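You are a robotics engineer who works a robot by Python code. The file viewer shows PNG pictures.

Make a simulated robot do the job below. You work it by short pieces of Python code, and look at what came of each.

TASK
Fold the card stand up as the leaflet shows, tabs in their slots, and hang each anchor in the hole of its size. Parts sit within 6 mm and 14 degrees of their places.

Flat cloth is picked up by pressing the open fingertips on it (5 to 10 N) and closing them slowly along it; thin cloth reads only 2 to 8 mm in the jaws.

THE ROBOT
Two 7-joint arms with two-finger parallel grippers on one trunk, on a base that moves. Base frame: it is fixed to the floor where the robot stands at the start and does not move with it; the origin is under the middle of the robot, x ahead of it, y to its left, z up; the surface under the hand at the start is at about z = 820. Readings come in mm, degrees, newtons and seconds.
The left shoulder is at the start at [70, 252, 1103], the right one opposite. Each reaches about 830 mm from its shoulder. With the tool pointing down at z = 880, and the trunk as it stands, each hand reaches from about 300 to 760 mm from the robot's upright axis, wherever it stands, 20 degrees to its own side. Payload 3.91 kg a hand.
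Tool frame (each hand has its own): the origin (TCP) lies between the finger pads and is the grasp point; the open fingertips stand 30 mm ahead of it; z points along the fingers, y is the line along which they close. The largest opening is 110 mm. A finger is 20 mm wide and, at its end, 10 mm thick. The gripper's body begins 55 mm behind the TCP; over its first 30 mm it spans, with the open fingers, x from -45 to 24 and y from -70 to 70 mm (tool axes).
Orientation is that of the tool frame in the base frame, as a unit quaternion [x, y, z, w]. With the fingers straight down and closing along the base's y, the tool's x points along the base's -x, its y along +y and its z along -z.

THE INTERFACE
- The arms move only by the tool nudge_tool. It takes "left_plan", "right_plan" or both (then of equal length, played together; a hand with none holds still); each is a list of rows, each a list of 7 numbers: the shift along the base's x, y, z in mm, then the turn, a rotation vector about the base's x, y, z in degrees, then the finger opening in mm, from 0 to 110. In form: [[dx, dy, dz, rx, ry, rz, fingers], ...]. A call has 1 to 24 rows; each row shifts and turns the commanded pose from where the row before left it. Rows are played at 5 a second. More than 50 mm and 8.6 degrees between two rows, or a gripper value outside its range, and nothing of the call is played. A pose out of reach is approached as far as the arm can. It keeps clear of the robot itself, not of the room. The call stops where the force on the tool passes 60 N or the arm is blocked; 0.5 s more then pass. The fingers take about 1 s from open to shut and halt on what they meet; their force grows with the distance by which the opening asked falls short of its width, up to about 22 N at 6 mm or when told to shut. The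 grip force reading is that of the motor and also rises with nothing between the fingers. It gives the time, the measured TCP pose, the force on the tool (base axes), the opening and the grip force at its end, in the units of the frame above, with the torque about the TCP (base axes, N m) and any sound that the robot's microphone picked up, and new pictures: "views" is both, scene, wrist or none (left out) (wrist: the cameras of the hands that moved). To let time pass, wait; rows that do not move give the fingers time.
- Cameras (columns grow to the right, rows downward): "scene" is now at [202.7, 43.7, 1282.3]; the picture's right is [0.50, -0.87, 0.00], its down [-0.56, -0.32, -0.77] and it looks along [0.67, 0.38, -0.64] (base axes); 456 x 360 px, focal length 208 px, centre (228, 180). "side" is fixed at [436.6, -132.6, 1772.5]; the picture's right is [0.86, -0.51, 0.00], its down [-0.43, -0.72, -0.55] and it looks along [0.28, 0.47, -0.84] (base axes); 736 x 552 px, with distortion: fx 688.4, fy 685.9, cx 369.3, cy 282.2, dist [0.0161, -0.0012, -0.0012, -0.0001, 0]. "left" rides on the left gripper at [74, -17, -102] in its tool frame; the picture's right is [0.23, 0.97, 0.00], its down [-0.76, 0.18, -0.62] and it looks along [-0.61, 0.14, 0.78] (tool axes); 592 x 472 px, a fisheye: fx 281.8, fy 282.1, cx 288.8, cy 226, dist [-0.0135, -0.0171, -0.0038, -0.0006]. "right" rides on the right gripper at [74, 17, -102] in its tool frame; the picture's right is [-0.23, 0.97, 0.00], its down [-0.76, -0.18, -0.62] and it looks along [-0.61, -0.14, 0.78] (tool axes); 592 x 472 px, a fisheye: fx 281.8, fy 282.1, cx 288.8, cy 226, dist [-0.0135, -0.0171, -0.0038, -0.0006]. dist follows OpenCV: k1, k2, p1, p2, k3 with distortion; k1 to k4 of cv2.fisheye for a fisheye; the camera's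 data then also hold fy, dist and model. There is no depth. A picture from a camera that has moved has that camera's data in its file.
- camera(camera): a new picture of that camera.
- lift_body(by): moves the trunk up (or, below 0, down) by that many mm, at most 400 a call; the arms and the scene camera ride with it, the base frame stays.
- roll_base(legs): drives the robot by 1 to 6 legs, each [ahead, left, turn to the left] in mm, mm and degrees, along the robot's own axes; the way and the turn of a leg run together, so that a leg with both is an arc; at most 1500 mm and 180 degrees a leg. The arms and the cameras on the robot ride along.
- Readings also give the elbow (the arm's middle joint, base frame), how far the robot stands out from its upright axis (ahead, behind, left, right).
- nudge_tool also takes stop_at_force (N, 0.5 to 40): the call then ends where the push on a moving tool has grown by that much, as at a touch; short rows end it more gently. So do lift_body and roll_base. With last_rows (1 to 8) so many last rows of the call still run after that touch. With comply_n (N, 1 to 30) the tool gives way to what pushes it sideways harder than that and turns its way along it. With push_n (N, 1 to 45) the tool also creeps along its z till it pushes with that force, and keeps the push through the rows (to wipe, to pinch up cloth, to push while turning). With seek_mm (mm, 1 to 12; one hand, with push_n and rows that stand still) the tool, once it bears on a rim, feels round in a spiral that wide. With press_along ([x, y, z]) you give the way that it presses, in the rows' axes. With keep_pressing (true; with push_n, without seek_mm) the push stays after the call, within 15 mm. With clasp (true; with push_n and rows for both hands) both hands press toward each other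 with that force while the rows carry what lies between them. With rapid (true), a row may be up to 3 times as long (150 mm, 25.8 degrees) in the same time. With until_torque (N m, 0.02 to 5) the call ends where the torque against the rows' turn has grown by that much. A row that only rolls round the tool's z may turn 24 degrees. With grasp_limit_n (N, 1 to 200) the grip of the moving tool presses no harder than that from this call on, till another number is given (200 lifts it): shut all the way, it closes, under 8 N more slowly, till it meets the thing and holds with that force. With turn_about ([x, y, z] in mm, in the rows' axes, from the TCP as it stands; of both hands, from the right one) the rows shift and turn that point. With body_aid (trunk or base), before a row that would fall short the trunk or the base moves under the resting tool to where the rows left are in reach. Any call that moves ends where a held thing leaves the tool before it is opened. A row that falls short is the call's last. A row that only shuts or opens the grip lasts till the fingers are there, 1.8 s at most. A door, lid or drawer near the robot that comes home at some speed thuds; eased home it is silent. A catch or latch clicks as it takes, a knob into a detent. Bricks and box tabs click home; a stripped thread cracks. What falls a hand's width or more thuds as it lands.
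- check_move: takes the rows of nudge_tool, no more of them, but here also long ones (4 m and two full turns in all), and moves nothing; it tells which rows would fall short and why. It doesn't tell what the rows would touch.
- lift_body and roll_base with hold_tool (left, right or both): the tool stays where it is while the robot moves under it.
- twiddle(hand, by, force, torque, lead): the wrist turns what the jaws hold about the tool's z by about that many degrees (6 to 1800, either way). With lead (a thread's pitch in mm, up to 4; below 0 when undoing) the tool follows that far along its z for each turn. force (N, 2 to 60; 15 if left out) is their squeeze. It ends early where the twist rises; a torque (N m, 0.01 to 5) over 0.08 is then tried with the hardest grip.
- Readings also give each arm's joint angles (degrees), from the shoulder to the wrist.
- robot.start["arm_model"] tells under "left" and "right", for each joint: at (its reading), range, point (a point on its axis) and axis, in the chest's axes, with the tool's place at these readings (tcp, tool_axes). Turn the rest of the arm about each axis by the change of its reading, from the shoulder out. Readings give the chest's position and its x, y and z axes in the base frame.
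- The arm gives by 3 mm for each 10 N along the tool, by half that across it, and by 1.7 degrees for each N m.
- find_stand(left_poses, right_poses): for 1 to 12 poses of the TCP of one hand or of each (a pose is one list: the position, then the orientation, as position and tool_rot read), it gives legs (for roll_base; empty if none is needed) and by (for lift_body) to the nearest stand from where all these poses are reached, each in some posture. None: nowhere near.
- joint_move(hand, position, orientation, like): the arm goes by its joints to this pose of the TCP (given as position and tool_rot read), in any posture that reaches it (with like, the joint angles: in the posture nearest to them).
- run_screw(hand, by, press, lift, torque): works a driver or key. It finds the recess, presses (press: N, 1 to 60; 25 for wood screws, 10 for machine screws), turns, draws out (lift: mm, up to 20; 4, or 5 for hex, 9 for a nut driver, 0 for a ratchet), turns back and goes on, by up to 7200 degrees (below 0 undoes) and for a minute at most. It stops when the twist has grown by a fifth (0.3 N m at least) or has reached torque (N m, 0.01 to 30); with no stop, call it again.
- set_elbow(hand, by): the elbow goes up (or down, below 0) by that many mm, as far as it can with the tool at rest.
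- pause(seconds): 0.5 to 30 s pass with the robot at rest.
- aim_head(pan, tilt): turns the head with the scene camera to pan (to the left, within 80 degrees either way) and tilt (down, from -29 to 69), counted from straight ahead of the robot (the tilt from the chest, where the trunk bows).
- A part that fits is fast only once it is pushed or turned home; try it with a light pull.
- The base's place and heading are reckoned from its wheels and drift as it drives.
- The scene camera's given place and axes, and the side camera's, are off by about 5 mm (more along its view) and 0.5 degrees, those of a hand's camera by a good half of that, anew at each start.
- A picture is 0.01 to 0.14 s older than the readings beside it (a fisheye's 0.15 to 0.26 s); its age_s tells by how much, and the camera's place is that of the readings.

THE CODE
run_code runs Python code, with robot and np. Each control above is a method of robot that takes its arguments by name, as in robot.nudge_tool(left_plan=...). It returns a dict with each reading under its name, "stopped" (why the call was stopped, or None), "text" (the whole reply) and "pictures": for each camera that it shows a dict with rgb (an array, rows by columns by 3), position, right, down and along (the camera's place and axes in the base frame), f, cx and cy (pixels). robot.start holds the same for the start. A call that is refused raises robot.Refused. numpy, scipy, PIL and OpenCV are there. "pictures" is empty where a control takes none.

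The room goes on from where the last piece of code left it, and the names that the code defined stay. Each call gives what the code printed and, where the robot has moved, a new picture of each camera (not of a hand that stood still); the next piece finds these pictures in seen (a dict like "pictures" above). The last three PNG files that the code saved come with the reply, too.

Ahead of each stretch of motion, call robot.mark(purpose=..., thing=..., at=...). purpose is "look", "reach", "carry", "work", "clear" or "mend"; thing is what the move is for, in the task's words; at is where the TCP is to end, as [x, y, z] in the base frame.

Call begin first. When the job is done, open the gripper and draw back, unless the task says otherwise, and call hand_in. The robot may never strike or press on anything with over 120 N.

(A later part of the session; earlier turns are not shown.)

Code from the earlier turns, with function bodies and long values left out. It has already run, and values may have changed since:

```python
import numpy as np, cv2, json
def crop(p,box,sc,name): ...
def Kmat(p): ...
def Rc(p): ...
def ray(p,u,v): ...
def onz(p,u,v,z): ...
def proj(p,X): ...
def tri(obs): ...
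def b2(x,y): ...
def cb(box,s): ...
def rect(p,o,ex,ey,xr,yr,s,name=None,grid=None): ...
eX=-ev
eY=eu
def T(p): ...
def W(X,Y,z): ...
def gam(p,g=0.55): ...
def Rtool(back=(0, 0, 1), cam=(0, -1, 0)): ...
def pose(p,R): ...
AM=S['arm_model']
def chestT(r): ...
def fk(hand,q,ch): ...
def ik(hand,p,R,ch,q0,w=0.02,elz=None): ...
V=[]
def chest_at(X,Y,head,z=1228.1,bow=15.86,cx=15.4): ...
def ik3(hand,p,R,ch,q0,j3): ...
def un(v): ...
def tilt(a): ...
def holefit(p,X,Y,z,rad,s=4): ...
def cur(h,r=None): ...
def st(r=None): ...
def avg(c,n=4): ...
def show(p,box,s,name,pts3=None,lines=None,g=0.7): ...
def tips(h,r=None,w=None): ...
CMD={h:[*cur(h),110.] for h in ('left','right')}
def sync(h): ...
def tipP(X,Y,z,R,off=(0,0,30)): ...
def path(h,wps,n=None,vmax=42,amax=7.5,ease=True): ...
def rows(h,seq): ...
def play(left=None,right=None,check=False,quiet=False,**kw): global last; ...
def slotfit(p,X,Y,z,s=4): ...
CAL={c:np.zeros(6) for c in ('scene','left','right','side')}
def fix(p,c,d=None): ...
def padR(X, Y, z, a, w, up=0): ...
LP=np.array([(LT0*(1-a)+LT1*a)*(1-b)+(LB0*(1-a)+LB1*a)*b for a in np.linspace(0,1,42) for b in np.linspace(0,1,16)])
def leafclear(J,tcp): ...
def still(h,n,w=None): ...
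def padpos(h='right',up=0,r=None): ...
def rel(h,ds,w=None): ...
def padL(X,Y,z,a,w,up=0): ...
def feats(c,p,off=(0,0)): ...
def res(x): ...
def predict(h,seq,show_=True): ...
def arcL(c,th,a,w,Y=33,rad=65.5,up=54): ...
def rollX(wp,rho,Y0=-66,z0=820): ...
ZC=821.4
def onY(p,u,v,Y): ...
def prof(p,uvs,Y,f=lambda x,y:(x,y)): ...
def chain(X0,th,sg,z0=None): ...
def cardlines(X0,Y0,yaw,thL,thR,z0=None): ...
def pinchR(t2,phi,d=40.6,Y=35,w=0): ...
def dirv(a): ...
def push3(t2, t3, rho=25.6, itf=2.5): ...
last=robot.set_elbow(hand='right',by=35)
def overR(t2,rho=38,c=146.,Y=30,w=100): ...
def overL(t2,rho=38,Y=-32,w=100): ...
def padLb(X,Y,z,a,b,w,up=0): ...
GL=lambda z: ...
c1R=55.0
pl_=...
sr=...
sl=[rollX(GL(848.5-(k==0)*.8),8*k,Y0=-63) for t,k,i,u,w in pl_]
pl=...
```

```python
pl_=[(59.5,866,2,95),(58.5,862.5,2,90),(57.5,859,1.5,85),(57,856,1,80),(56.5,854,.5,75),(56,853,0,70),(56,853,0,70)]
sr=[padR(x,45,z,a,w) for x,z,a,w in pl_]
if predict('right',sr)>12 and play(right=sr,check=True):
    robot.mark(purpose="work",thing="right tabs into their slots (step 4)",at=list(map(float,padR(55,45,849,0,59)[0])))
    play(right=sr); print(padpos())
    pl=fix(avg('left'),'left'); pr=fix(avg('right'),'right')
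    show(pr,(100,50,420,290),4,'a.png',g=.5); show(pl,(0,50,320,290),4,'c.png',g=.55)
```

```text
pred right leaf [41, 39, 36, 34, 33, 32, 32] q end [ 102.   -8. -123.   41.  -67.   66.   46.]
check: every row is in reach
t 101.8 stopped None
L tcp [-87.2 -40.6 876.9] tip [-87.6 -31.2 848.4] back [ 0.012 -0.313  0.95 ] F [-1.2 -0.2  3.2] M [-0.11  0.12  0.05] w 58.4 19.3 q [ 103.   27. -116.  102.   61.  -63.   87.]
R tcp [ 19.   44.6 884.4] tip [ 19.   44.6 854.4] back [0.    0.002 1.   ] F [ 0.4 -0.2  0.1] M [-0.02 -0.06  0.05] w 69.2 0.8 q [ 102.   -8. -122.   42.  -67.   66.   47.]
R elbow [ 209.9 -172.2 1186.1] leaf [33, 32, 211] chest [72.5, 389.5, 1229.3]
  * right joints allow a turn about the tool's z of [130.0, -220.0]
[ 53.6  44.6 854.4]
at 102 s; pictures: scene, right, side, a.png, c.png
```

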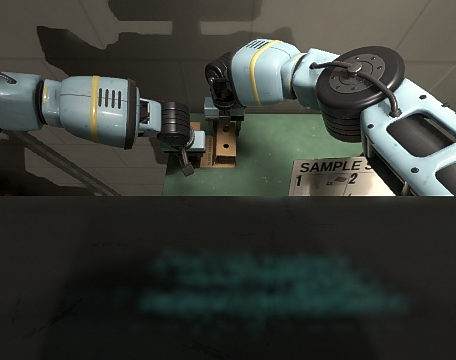

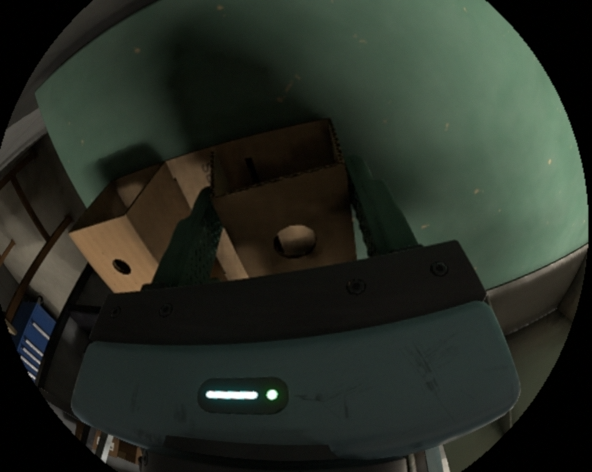

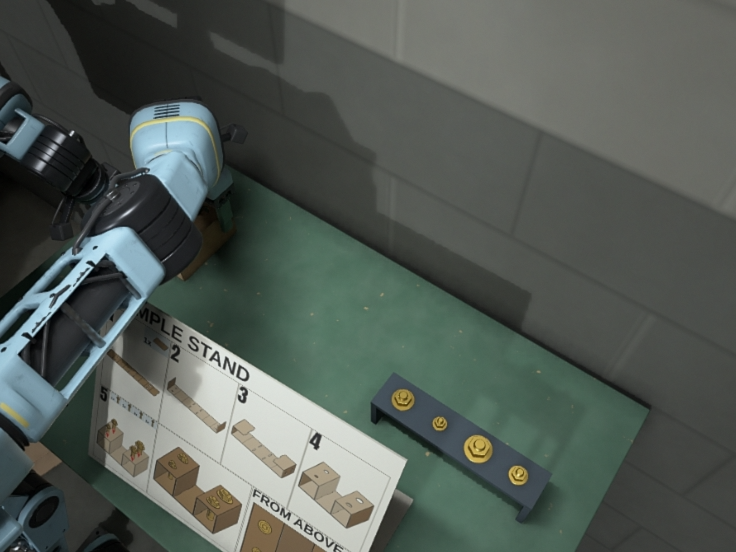

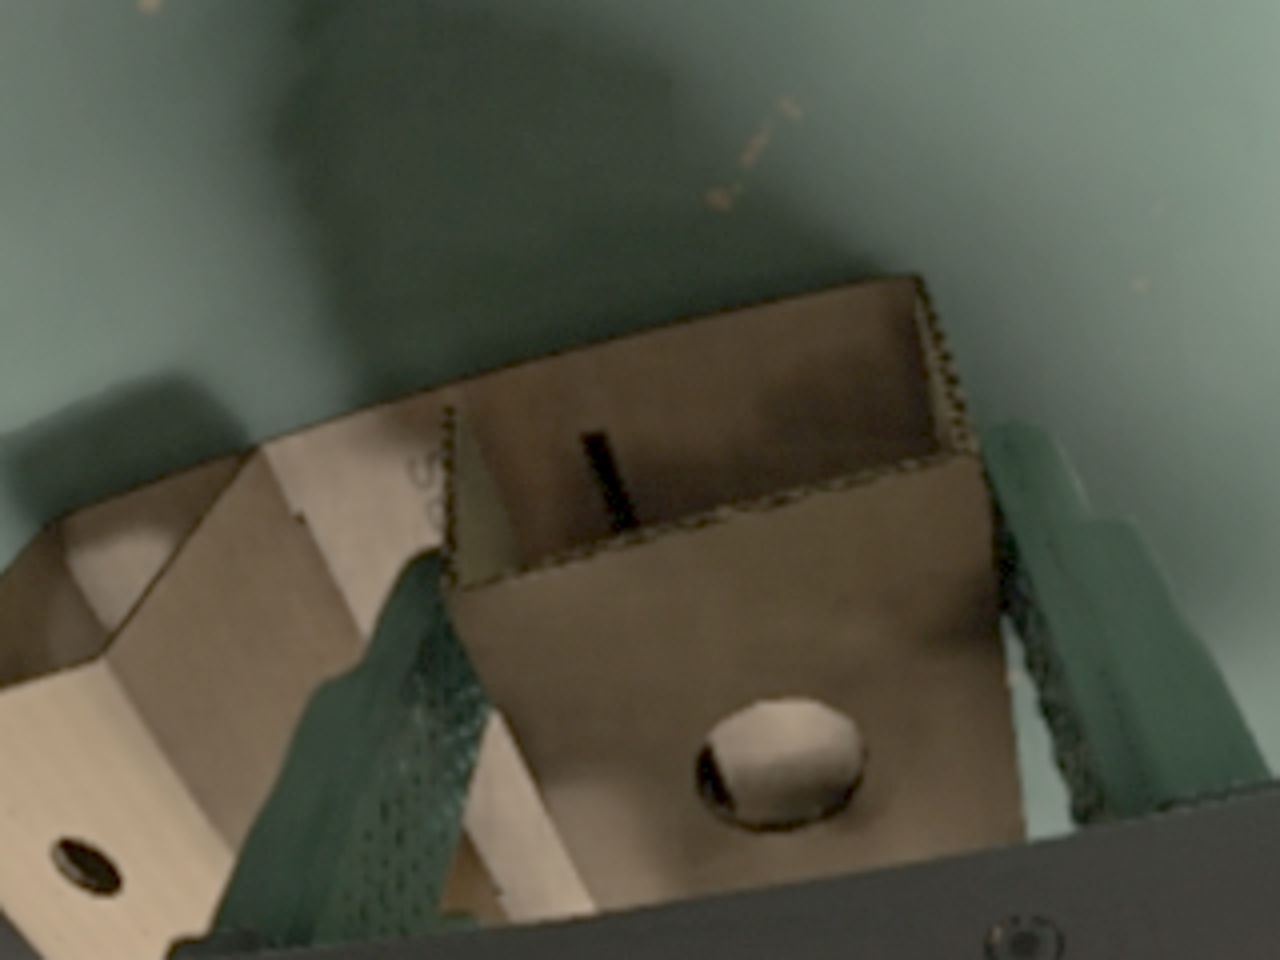

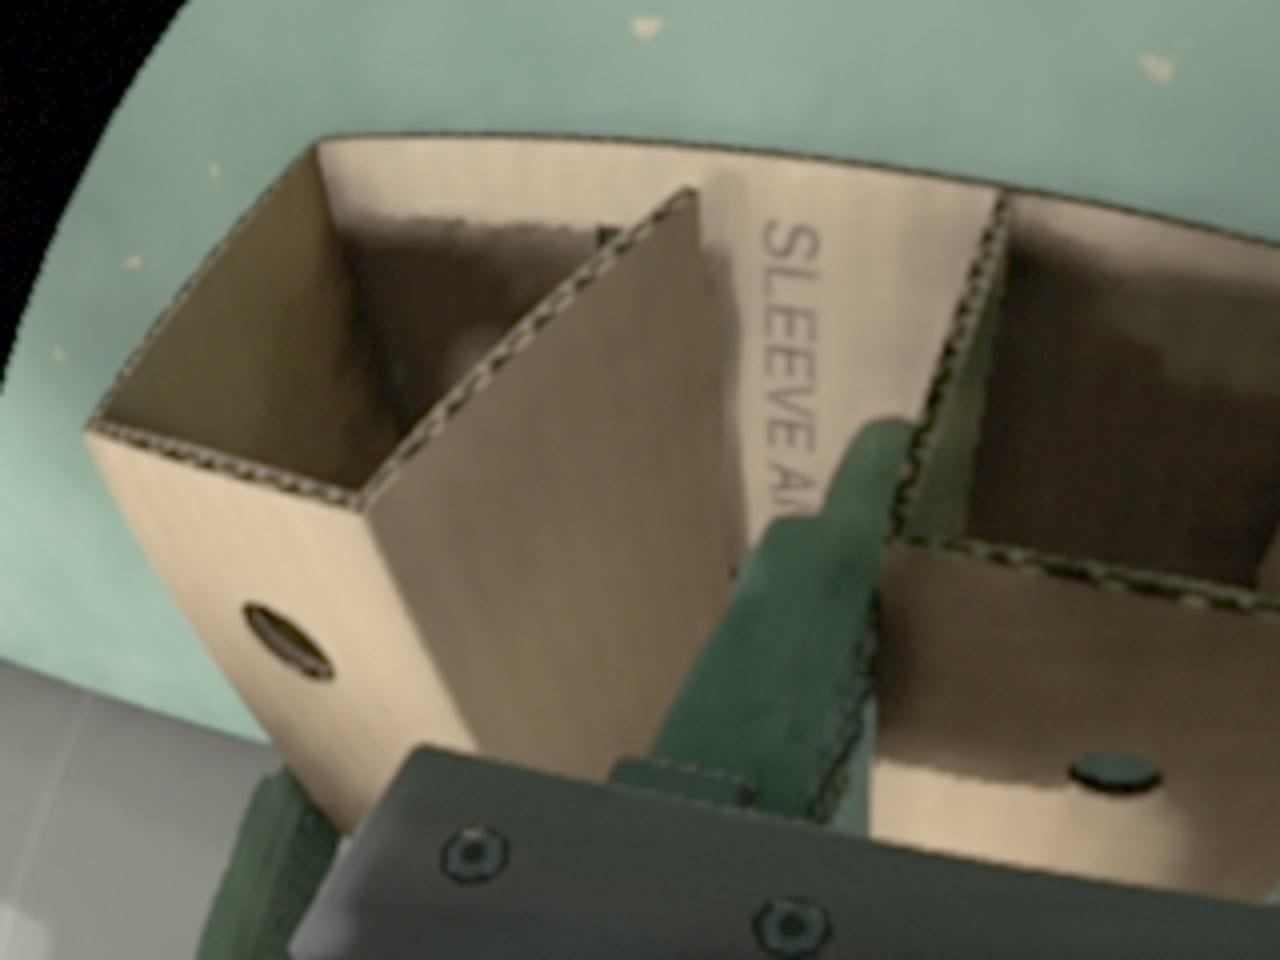

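```python
pl_=[(56.5,853.5,67),(57,854,64),(57,854,61),(56.5,853.5,58),(56.5,853,58),(56.5,852.5,58)]
sr=[padR(x,45,z,0,w) for x,z,w in pl_]
play(right=sr); print(padpos())
pl=fix(avg('left'),'left'); pr=fix(avg('right'),'right')
show(pr,(100,50,420,290),4,'a.png',g=.5); show(pl,(0,50,320,290),4,'c.png',g=.55)
```

```text
t 103.3 stopped None
L tcp [-88.3 -40.8 877.8] tip [-88.6 -31.4 849.3] back [ 0.012 -0.313  0.95 ] F [-0.9  0.   2.7] M [0.04 0.14 0.16] w 58.3 18.6 q [ 103.   27. -116.  102.   61.  -62.   87.]
R tcp [ 27.4  46.  883.9] tip [ 27.2  46.1 853.9] back [ 0.004 -0.001  1.   ] F [-0.4 -0.5  0.2] M [-0.04 -0.02 -0.08] w 58.8 3.9 q [ 102.   -7. -122.   44.  -68.   66.   47.]
R elbow [ 218.7 -170.1 1188.4] leaf [35, 35, 207] chest [72.5, 389.3, 1229.4]
  * right joints allow a turn about the tool's z of [130.0, -220.0]
[ 56.6  46.1 853.8]
at 103 s; pictures: scene, right, side, a.png, c.png
```

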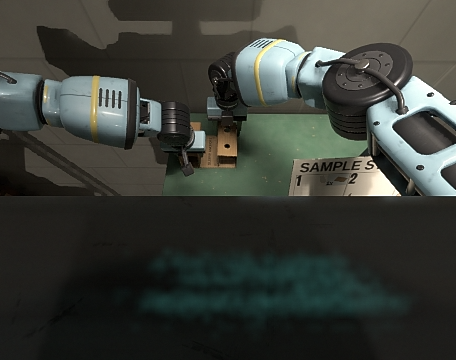

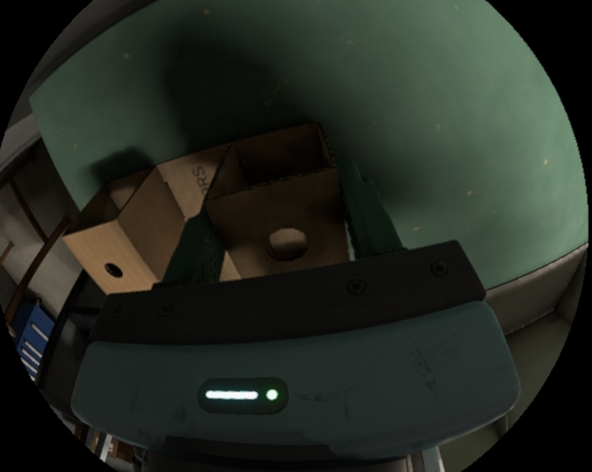

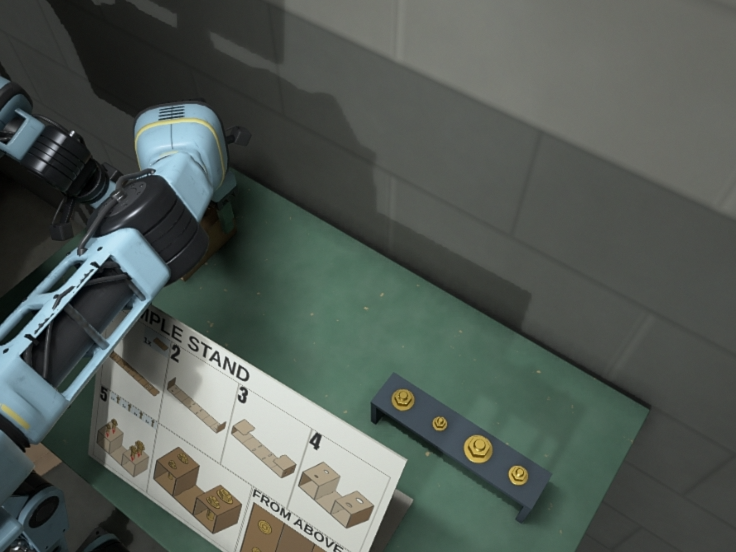

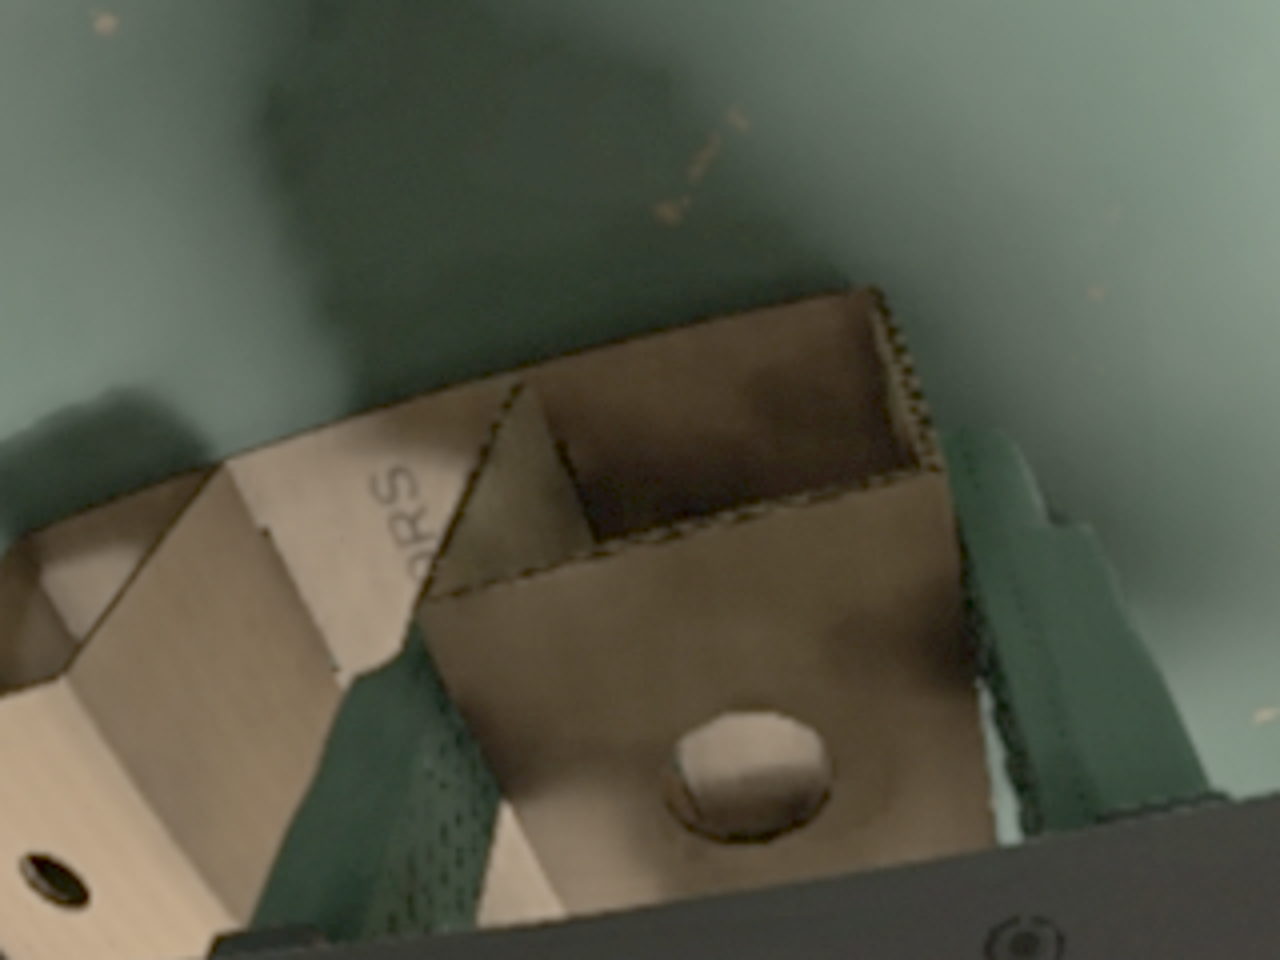

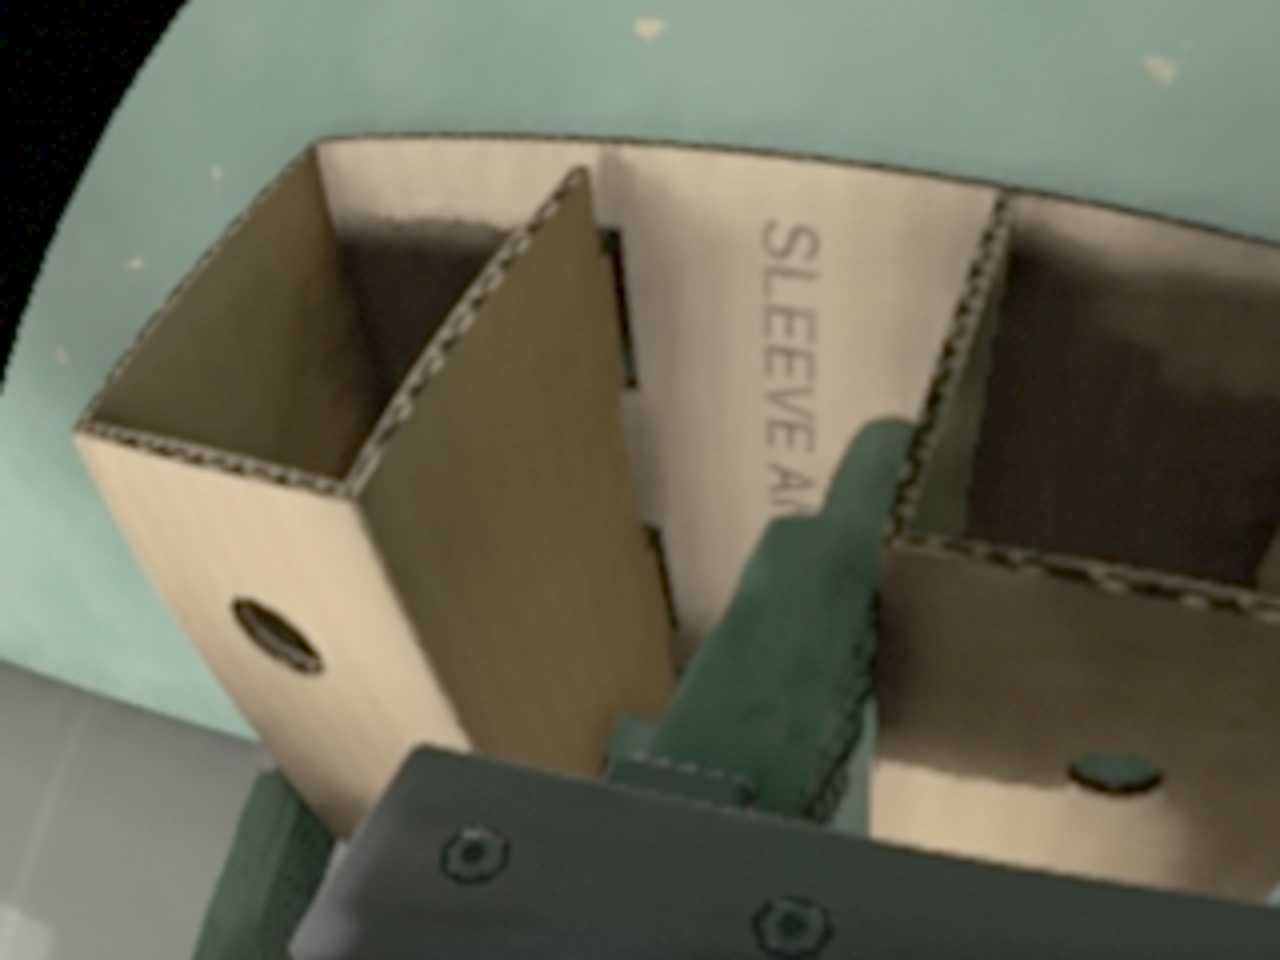

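```python
pl_=[(55.5,852),(55.2,851),(55.2,849.5),(55.2,848),(55.2,846.5),(55.2,845)]
sr=[padR(x,45,z,0,58) for x,z in pl_]
play(right=sr); print(padpos())
pl=fix(avg('left'),'left'); pr=fix(avg('right'),'right')
show(pr,(100,50,420,290),4,'a.png',g=.5); show(pl,(0,50,320,290),4,'c.png',g=.55)
```

```text
t 104.8 stopped None
L tcp [-88.3 -40.9 877.8] tip [-88.7 -31.5 849.3] back [ 0.013 -0.313  0.95 ] F [-1.4  1.6  3.7] M [0.03 0.15 0.1 ] w 58.3 18.5 q [ 103.   27. -116.  102.   61.  -62.   87.]
R tcp [ 25.8  45.2 877.5] tip [ 25.7  45.1 847.5] back [0.002 0.002 1.   ] F [ 3.  -1.9  6.3] M [-0.01 -0.13  0.09] w 59.1 4.5 q [ 101.   -8. -123.   42.  -68.   66.   46.]
R elbow [ 214.3 -172.1 1182.9] leaf [29, 29, 209] chest [72.2, 389.0, 1229.4]
  * right joints allow a turn about the tool's z of [130.0, -220.0]
  * heard click, click
[ 55.3  45.3 847.4]
at 105 s; pictures: scene, right, side, a.png, c.png
```

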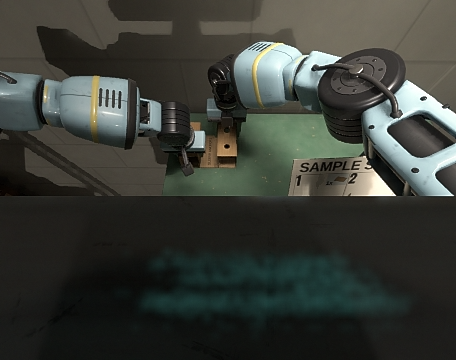

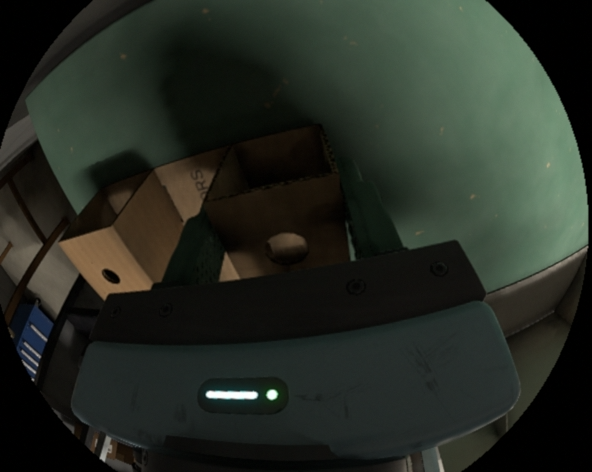

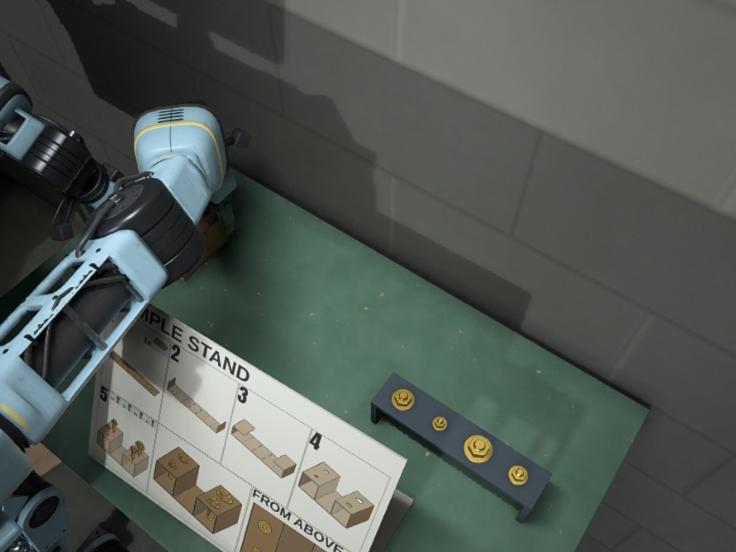

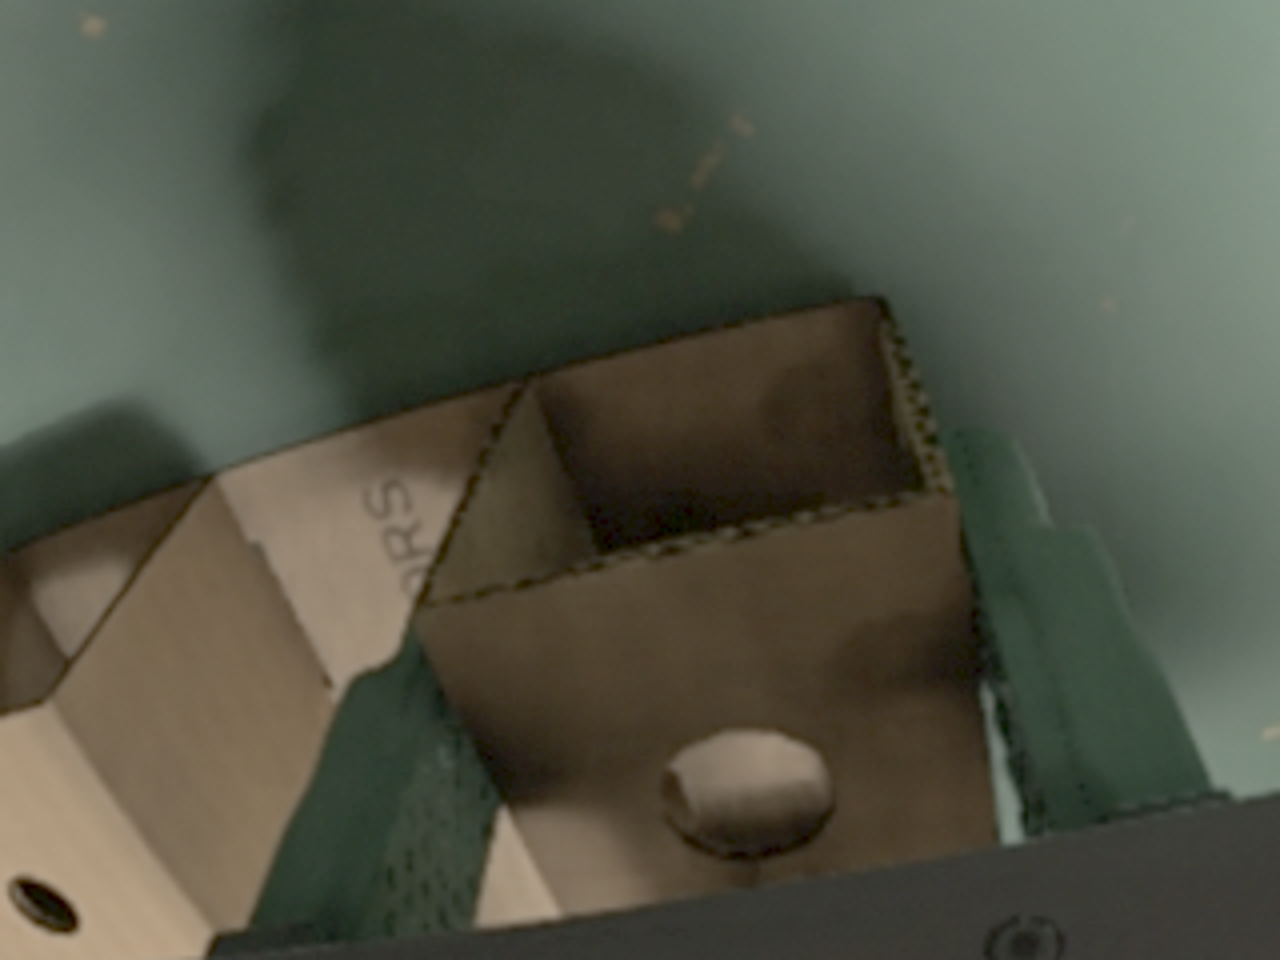

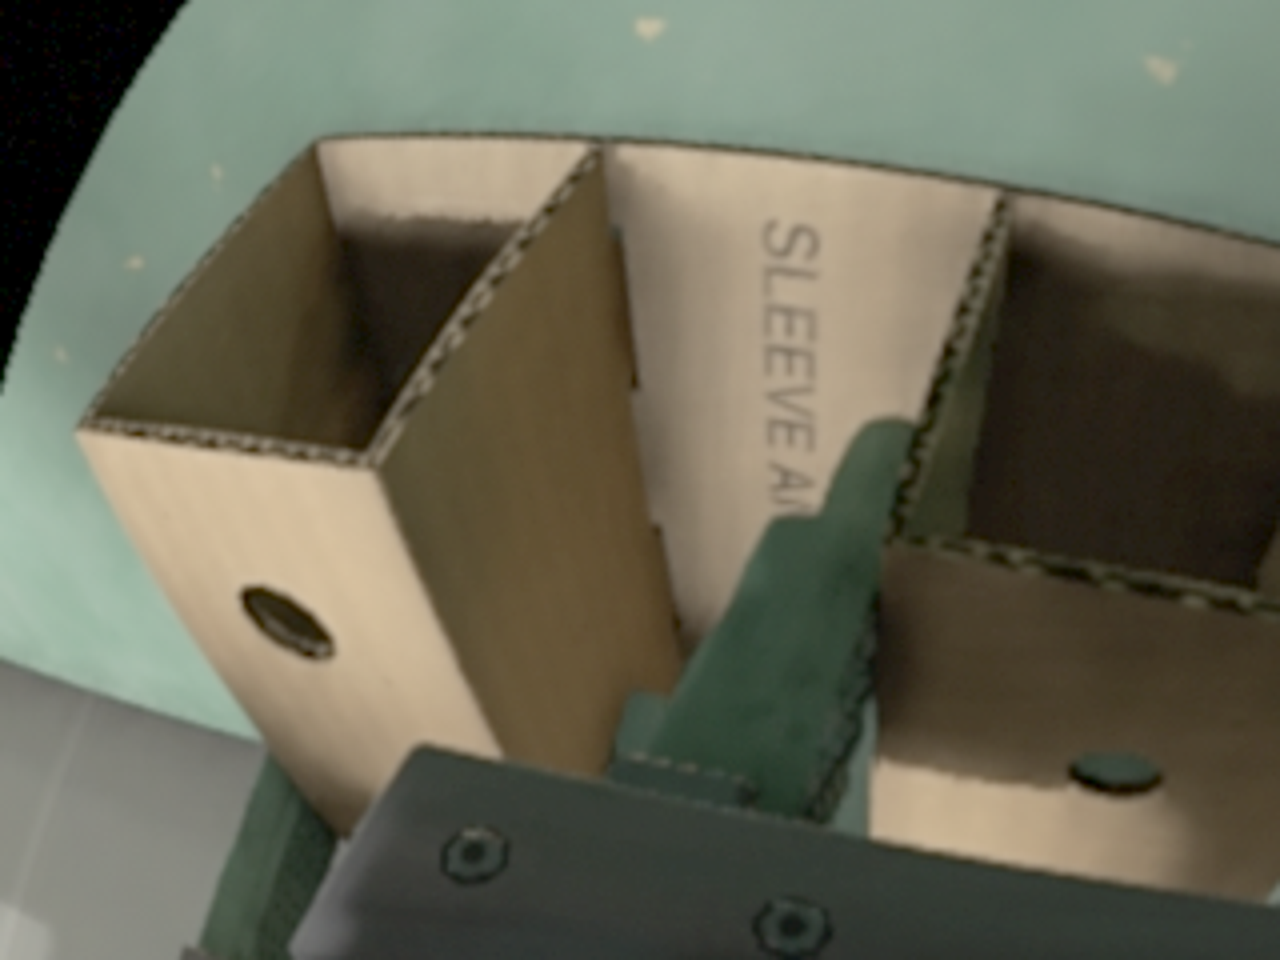

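```python
robot.mark(purpose="clear",thing="left tube of the stand",at=list(map(float,CMD['left'][0])))
sl=rel('left',[(0,0,1),(0,-.5,2.5),(0,-1,4),(0,-1.5,5)])
for s_,w in zip(sl,(62,75,88,96)): s_[2]=w
play(left=sl)
pl=fix(avg('left'),'left'); pr=fix(avg('right'),'right')
ln=cardlines(-32,4,0,(90,90,90),(90,90,90))
show(pr,(20,50,420,320),3,'a.png',g=.5,lines=cardlines(-30,2,0,(90,90,90),(90,90,90))); show(pl,(0,50,450,290),3,'c.png',g=.55,lines=ln)
```

```text
t 105.8 stopped None
L tcp [-86.5 -42.  881.8] tip [-86.8 -32.8 853.2] back [ 0.01  -0.307  0.952] F [-1.  -0.5 -0.4] M [ 0.01 -0.03 -0.03] w 95.5 0.1 q [ 103.   27. -115.  102.   62.  -63.   86.]
R tcp [ 25.3  45.3 877. ] tip [ 25.2  45.3 847. ] back [0.002 0.002 1.   ] F [ 1.4 -0.7  4.2] M [ 0.01 -0.11 -0.02] w 58.5 4.4 q [ 101.   -8. -123.   42.  -68.   66.   46.]
R elbow [ 213.8 -172.  1182.7] leaf [29, 29, 209] chest [72.5, 389.1, 1229.3]
  * left joints allow a turn about the tool's z of [270.0, -160.0]
at 106 s; pictures: scene, left, side, a.png, c.png
```

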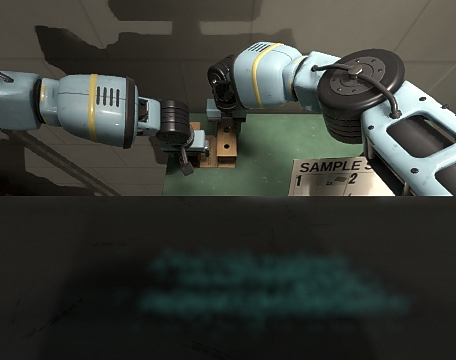

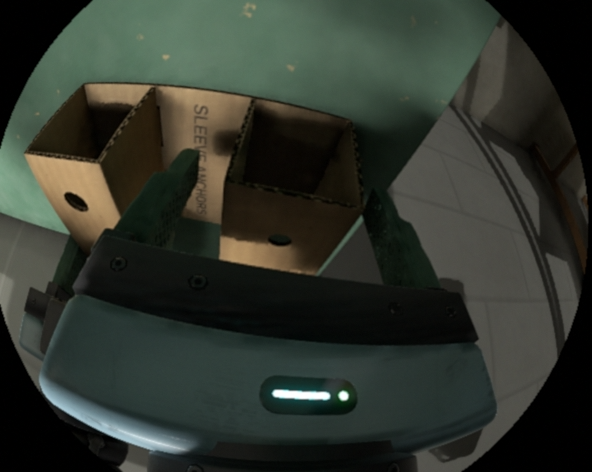

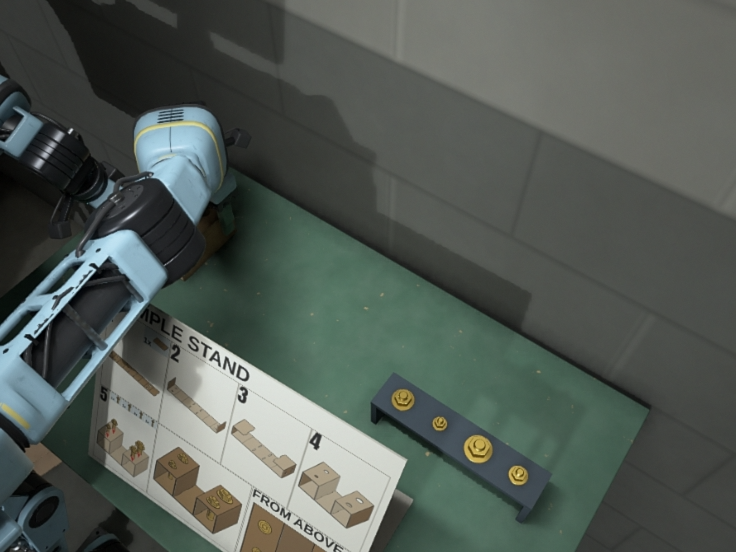

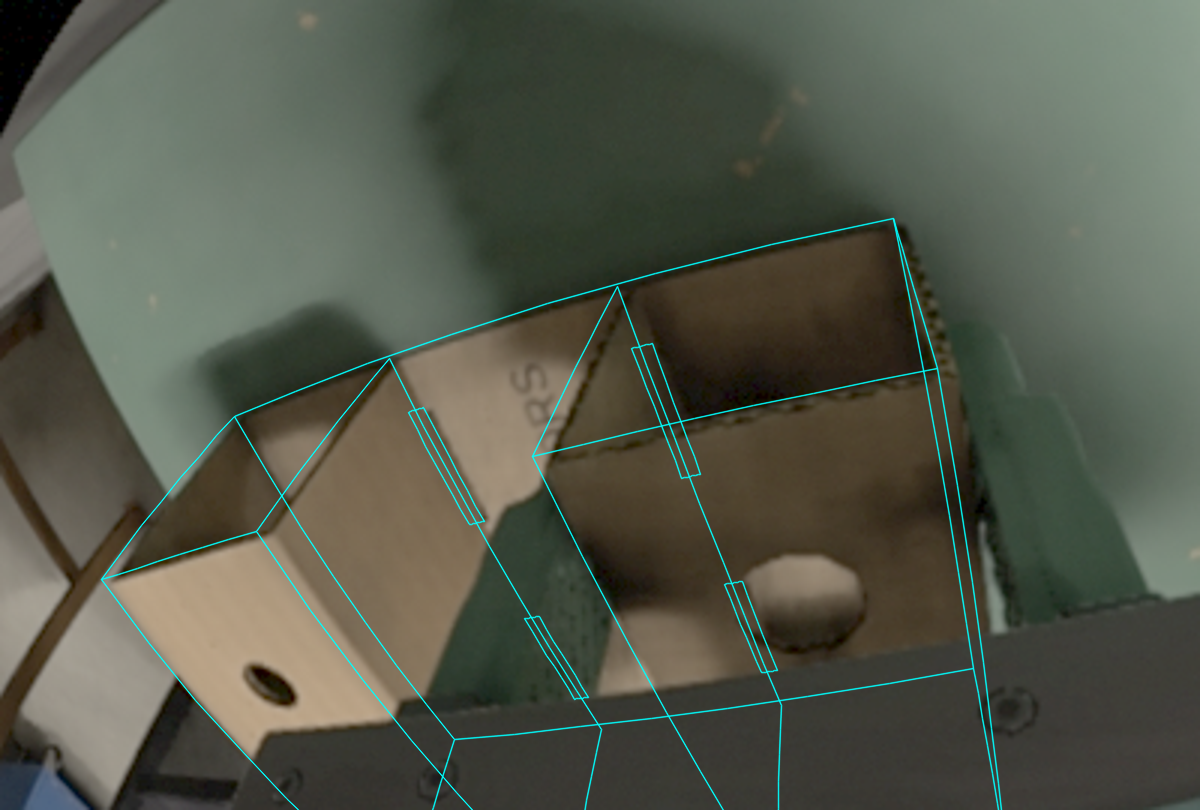

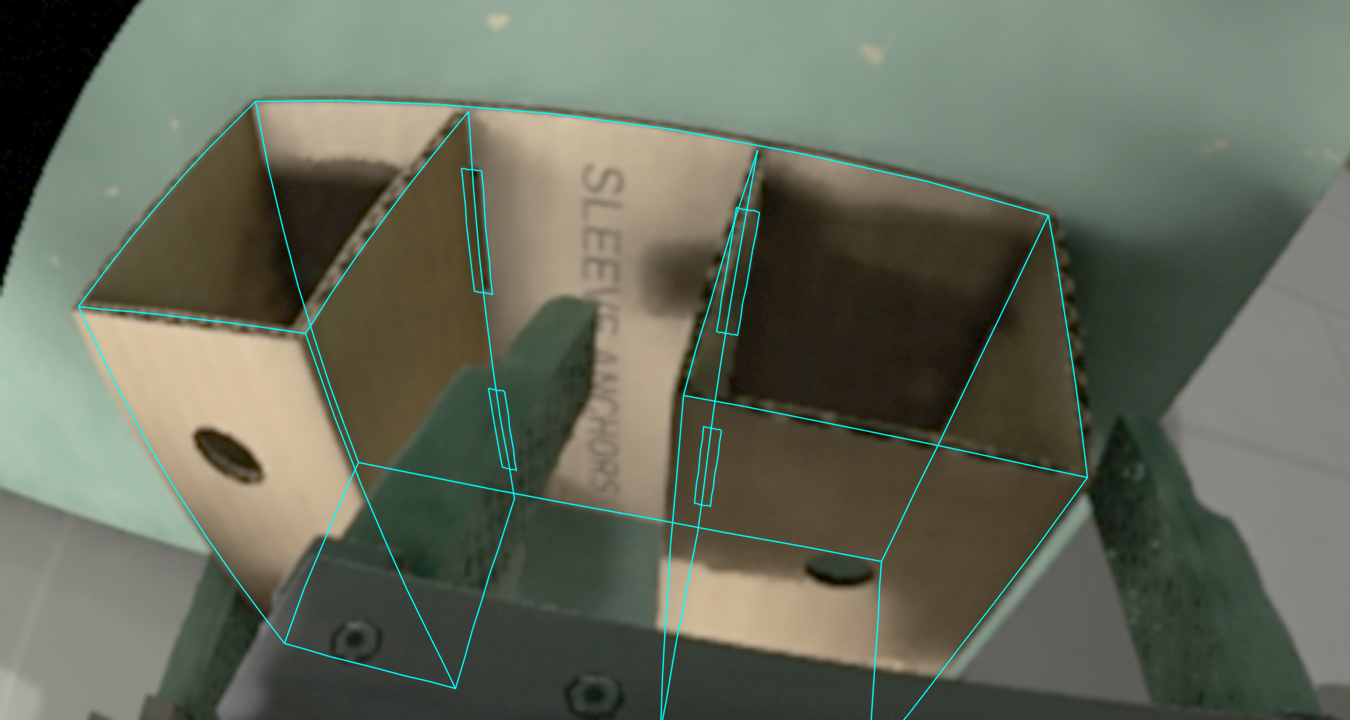

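```python
sdf=fix(avg('side',6),'side'); ps=fix(avg('scene',6),'scene')
rect(sdf,W(0,0,891),eX,-eY,(410,710),(10,100),4.5,'a.png',10)
rect(ps,W(0,0,891),eX,-eY,(410,710),(10,100),4.5,'b.png',10)
show(fix(V[7]['left'],'left'),(60,0,200,90),8,'c.png')
chn=chestT(last); qR=np.array(last['right_joint angles'])
Rw=Rtool(tilt(0),(0,1,0))
for X in (470,530,590,650):
    for z in (893,965):
        o=[]
        for j3 in (-110,-124,-135,-144):
            q,e,Jk=ik3('right',tipP(X,-53,z,Rw),Rw,chn,qR,j3); o.append(leafclear(Jk,tipP(X,-53,z,Rw)))
        print(X,z,o,q.round(0),round(e,1))
for X,Y in ((-22,16),(-22,-46),(92,16)):
    for z in (890,960):
        q,e,Jk=ik3('right',tipP(X,Y,z,Rw),Rw,chn,qR,-124); print(X,Y,z,q.round(0),round(e,1),leafclear(Jk,tipP(X,Y,z,Rw)))
```

```text
470 893 [[124, 1, 63], [135, 11, 63], [146, 19, 63], [156, 26, 63]] [ 129.   56. -144.   91.  -76.   56.   25.] 0.0
470 965 [[150, 52, 63], [165, 61, 63], [179, 68, 63], [192, 75, 63]] [ 139.   58. -144.   94.  -73.   65.   24.] 0.0
530 893 [[135, -1, 59], [143, 6, 59], [151, 13, 59], [158, 19, 59]] [ 128.   60. -144.   84.  -73.   58.   14.] 0.0
530 965 [[160, 50, 59], [171, 57, 59], [182, 63, 59], [192, 69, 59]] [ 138.   62. -144.   87.  -73.   67.   14.] 0.0
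590 893 [[139, 1, 60], [145, 7, 60], [150, 13, 60], [155, 18, 60]] [ 126.   62. -144.   74.  -68.   59.    2.] 0.0
590 965 [[163, 51, 60], [173, 58, 60], [181, 63, 60], [189, 67, 60]] [ 137.   64. -144.   77.  -71.   69.    3.] 0.0
650 893 [[130, 19, 84], [135, 24, 84], [139, 27, 84], [143, 30, 84]] [ 122.   61. -144.   60.  -61.   61.  -12.] 0.0
650 965 [[157, 64, 84], [165, 69, 84], [172, 74, 84], [178, 77, 84]] [ 133.   64. -144.   64.  -66.   70.   -9.] 0.0
-22 16 890 [ 108.  -11. -124.   49.  -64.   67.   54.] 0.0 [64, 65, 209]
-22 16 960 [ 117.  -10. -124.   53.  -58.   70.   54.] 0.0 [109, 115, 209]
-22 -46 890 [ 113.   -6. -124.   71.  -69.   61.   69.] 0.0 [92, 79, 163]
-22 -46 960 [ 123.   -6. -124.   74.  -60.   63.   68.] 0.0 [137, 121, 163]
92 16 890 [ 112.    8. -124.   70.  -71.   62.   56.] 0.0 [87, 91, 158]
92 16 960 [ 121.    9. -124.   73.  -64.   66.   55.] 0.0 [128, 129, 158]
at 106 s; pictures: a.png, b.png, c.png
```

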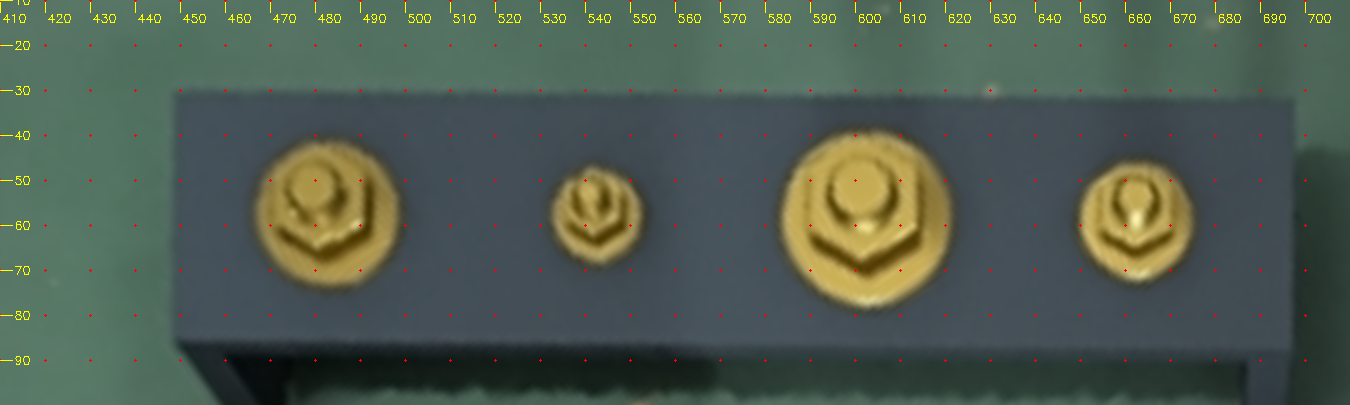

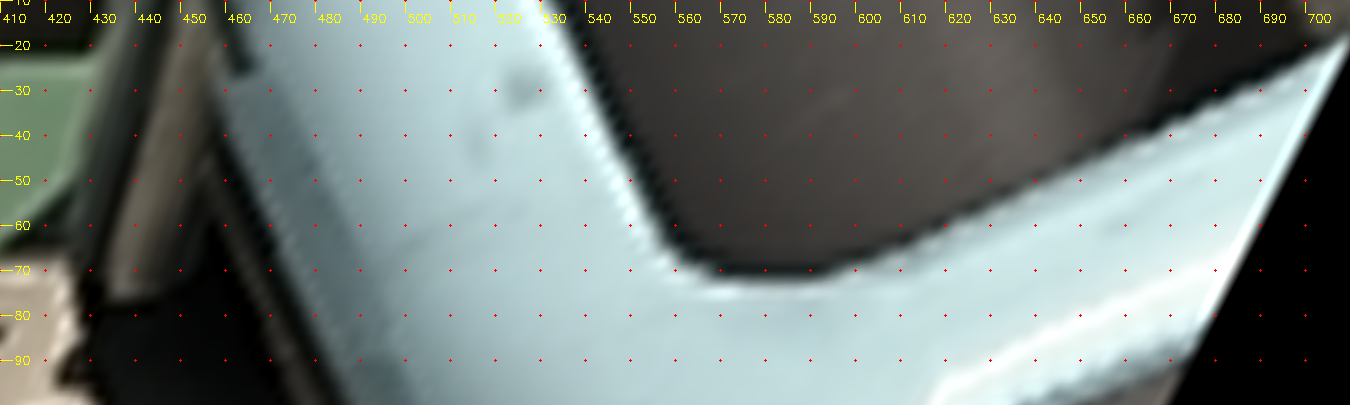

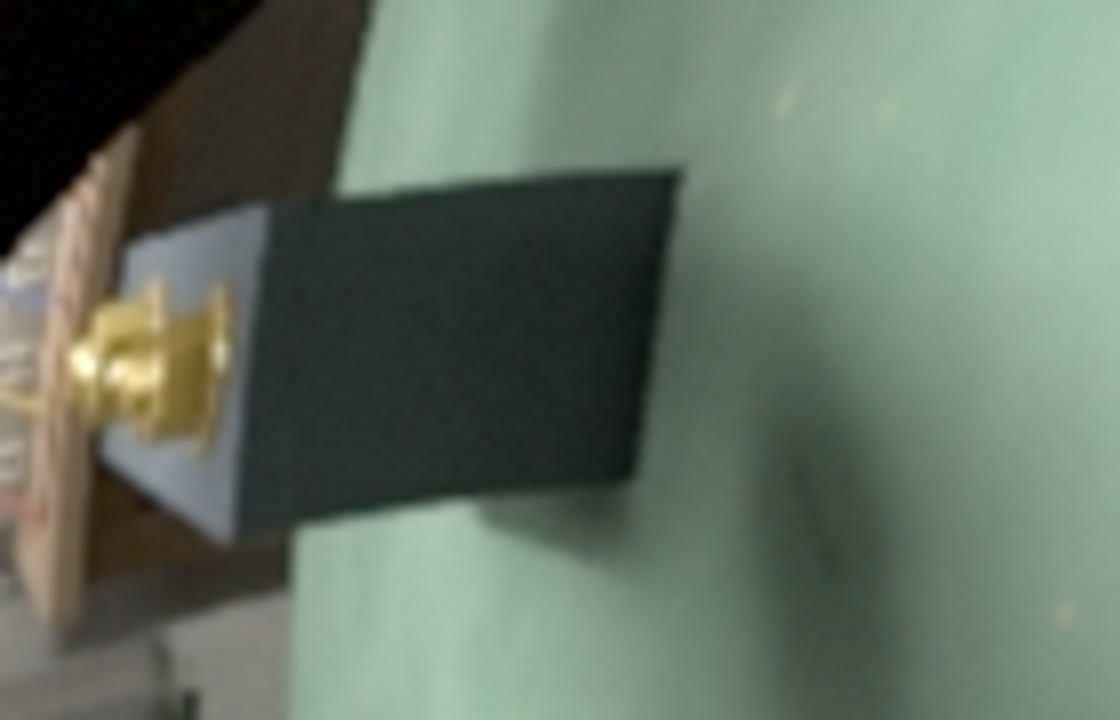

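```python
import inspect
st()
from PIL import Image
for c in ['side','scene','right']:
    p=robot.camera(camera=c)['pictures'][c]
    Image.fromarray(p['rgb']).save(f'/tmp/n_{c}.png')
```

```text
t 105.8 stopped None
L tcp [-86.5 -42.  881.8] tip [-86.8 -32.8 853.2] back [ 0.01  -0.307  0.952] F [-1.  -0.5 -0.4] M [ 0.01 -0.03 -0.03] w 95.5 0.1 q [ 103.   27. -115.  102.   62.  -63.   86.]
R tcp [ 25.3  45.3 877. ] tip [ 25.2  45.3 847. ] back [0.002 0.002 1.   ] F [ 1.4 -0.7  4.2] M [ 0.01 -0.11 -0.02] w 58.5 4.4 q [ 101.   -8. -123.   42.  -68.   66.   46.]
R elbow [ 213.8 -172.  1182.7] leaf [29, 29, 209] chest [72.5, 389.1, 1229.3]
  * left joints allow a turn about the tool's z of [270.0, -160.0]
at 106 s; pictures: n_side.png, n_scene.png, n_right.png
```

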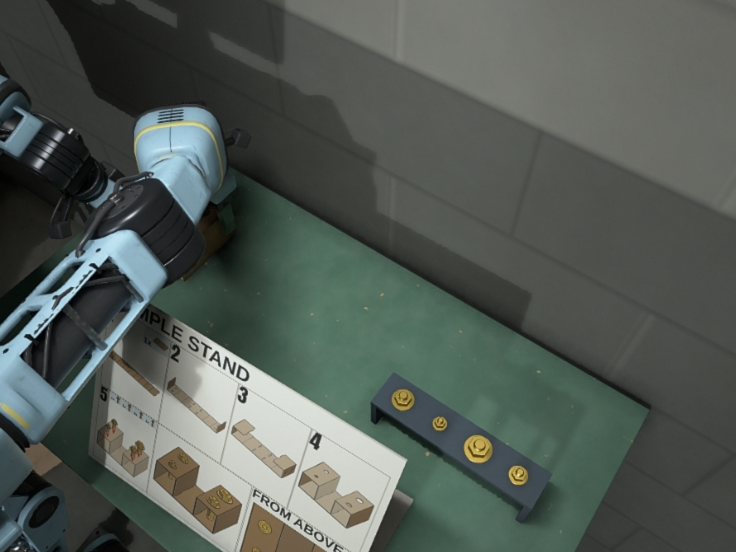

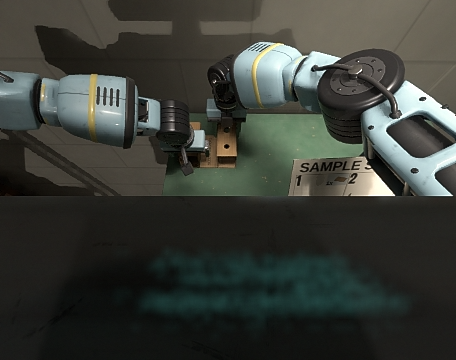

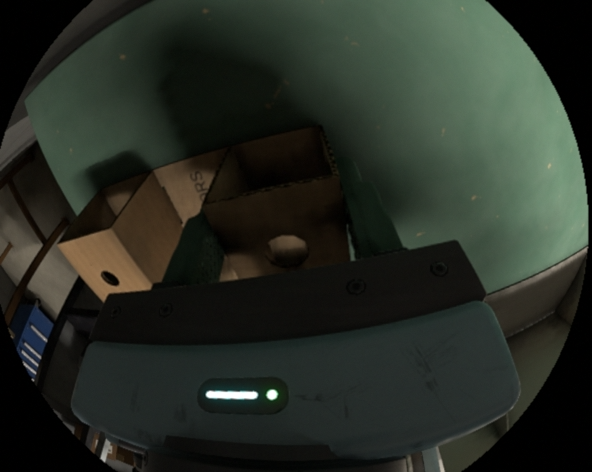

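```python
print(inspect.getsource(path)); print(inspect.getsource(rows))
print(len(V),[type(v) for v in V]); print([list(v.keys())[:12] if isinstance(v,dict) else None for v in V][:3]); print(CAL); print(LP.shape); print(AM['right']['range'])
print(T(LP.min(0)),T(LP.max(0)))
ims=[]
for v in V:
    if 'rgb' in v: ims.append(np.array(Image.fromarray(v['rgb']).resize((592,472)))); print(T(v['position']))
n=len(ims)
while len(ims)%2: ims.append(np.zeros_like(ims[0]))
Image.fromarray(np.vstack([np.hstack(ims[i:i+2]) for i in range(0,len(ims),2)])).save('/tmp/V.png')
S0=robot.start['pictures']
crop(S0['side'],(60,270,600,552),2.4,'/tmp/s0.png')
```

```text
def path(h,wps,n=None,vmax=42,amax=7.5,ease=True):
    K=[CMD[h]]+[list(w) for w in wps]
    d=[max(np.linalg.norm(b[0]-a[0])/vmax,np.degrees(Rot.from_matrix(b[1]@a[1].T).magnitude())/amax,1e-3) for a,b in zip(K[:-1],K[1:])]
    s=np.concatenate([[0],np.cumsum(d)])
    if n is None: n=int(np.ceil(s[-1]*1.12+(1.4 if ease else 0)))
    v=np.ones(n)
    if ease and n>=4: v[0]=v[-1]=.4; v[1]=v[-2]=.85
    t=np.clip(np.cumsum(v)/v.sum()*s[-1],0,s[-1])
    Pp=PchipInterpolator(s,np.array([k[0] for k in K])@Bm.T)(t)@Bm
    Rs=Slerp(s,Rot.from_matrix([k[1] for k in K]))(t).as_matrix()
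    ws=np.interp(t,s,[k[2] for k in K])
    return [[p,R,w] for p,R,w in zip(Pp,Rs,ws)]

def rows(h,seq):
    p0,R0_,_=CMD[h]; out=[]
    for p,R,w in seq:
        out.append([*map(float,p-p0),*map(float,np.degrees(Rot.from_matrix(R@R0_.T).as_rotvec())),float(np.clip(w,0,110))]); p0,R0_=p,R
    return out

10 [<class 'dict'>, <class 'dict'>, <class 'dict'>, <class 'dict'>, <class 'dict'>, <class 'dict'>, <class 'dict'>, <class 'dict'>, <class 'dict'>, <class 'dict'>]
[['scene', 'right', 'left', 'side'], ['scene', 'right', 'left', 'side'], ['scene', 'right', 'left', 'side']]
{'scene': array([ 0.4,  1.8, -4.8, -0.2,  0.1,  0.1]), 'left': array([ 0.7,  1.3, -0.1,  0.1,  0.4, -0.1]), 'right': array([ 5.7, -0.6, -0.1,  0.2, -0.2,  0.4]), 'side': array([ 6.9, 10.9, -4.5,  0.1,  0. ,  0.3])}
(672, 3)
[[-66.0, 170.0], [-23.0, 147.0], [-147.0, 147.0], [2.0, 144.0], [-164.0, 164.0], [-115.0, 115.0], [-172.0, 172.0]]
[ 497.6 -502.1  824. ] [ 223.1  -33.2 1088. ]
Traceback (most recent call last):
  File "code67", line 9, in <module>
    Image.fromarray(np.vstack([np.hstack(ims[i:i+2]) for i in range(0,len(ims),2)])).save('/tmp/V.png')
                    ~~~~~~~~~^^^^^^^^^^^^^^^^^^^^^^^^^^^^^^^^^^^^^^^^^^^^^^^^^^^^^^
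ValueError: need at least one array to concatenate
at 106 s; pictures: none, as the robot has not moved
```

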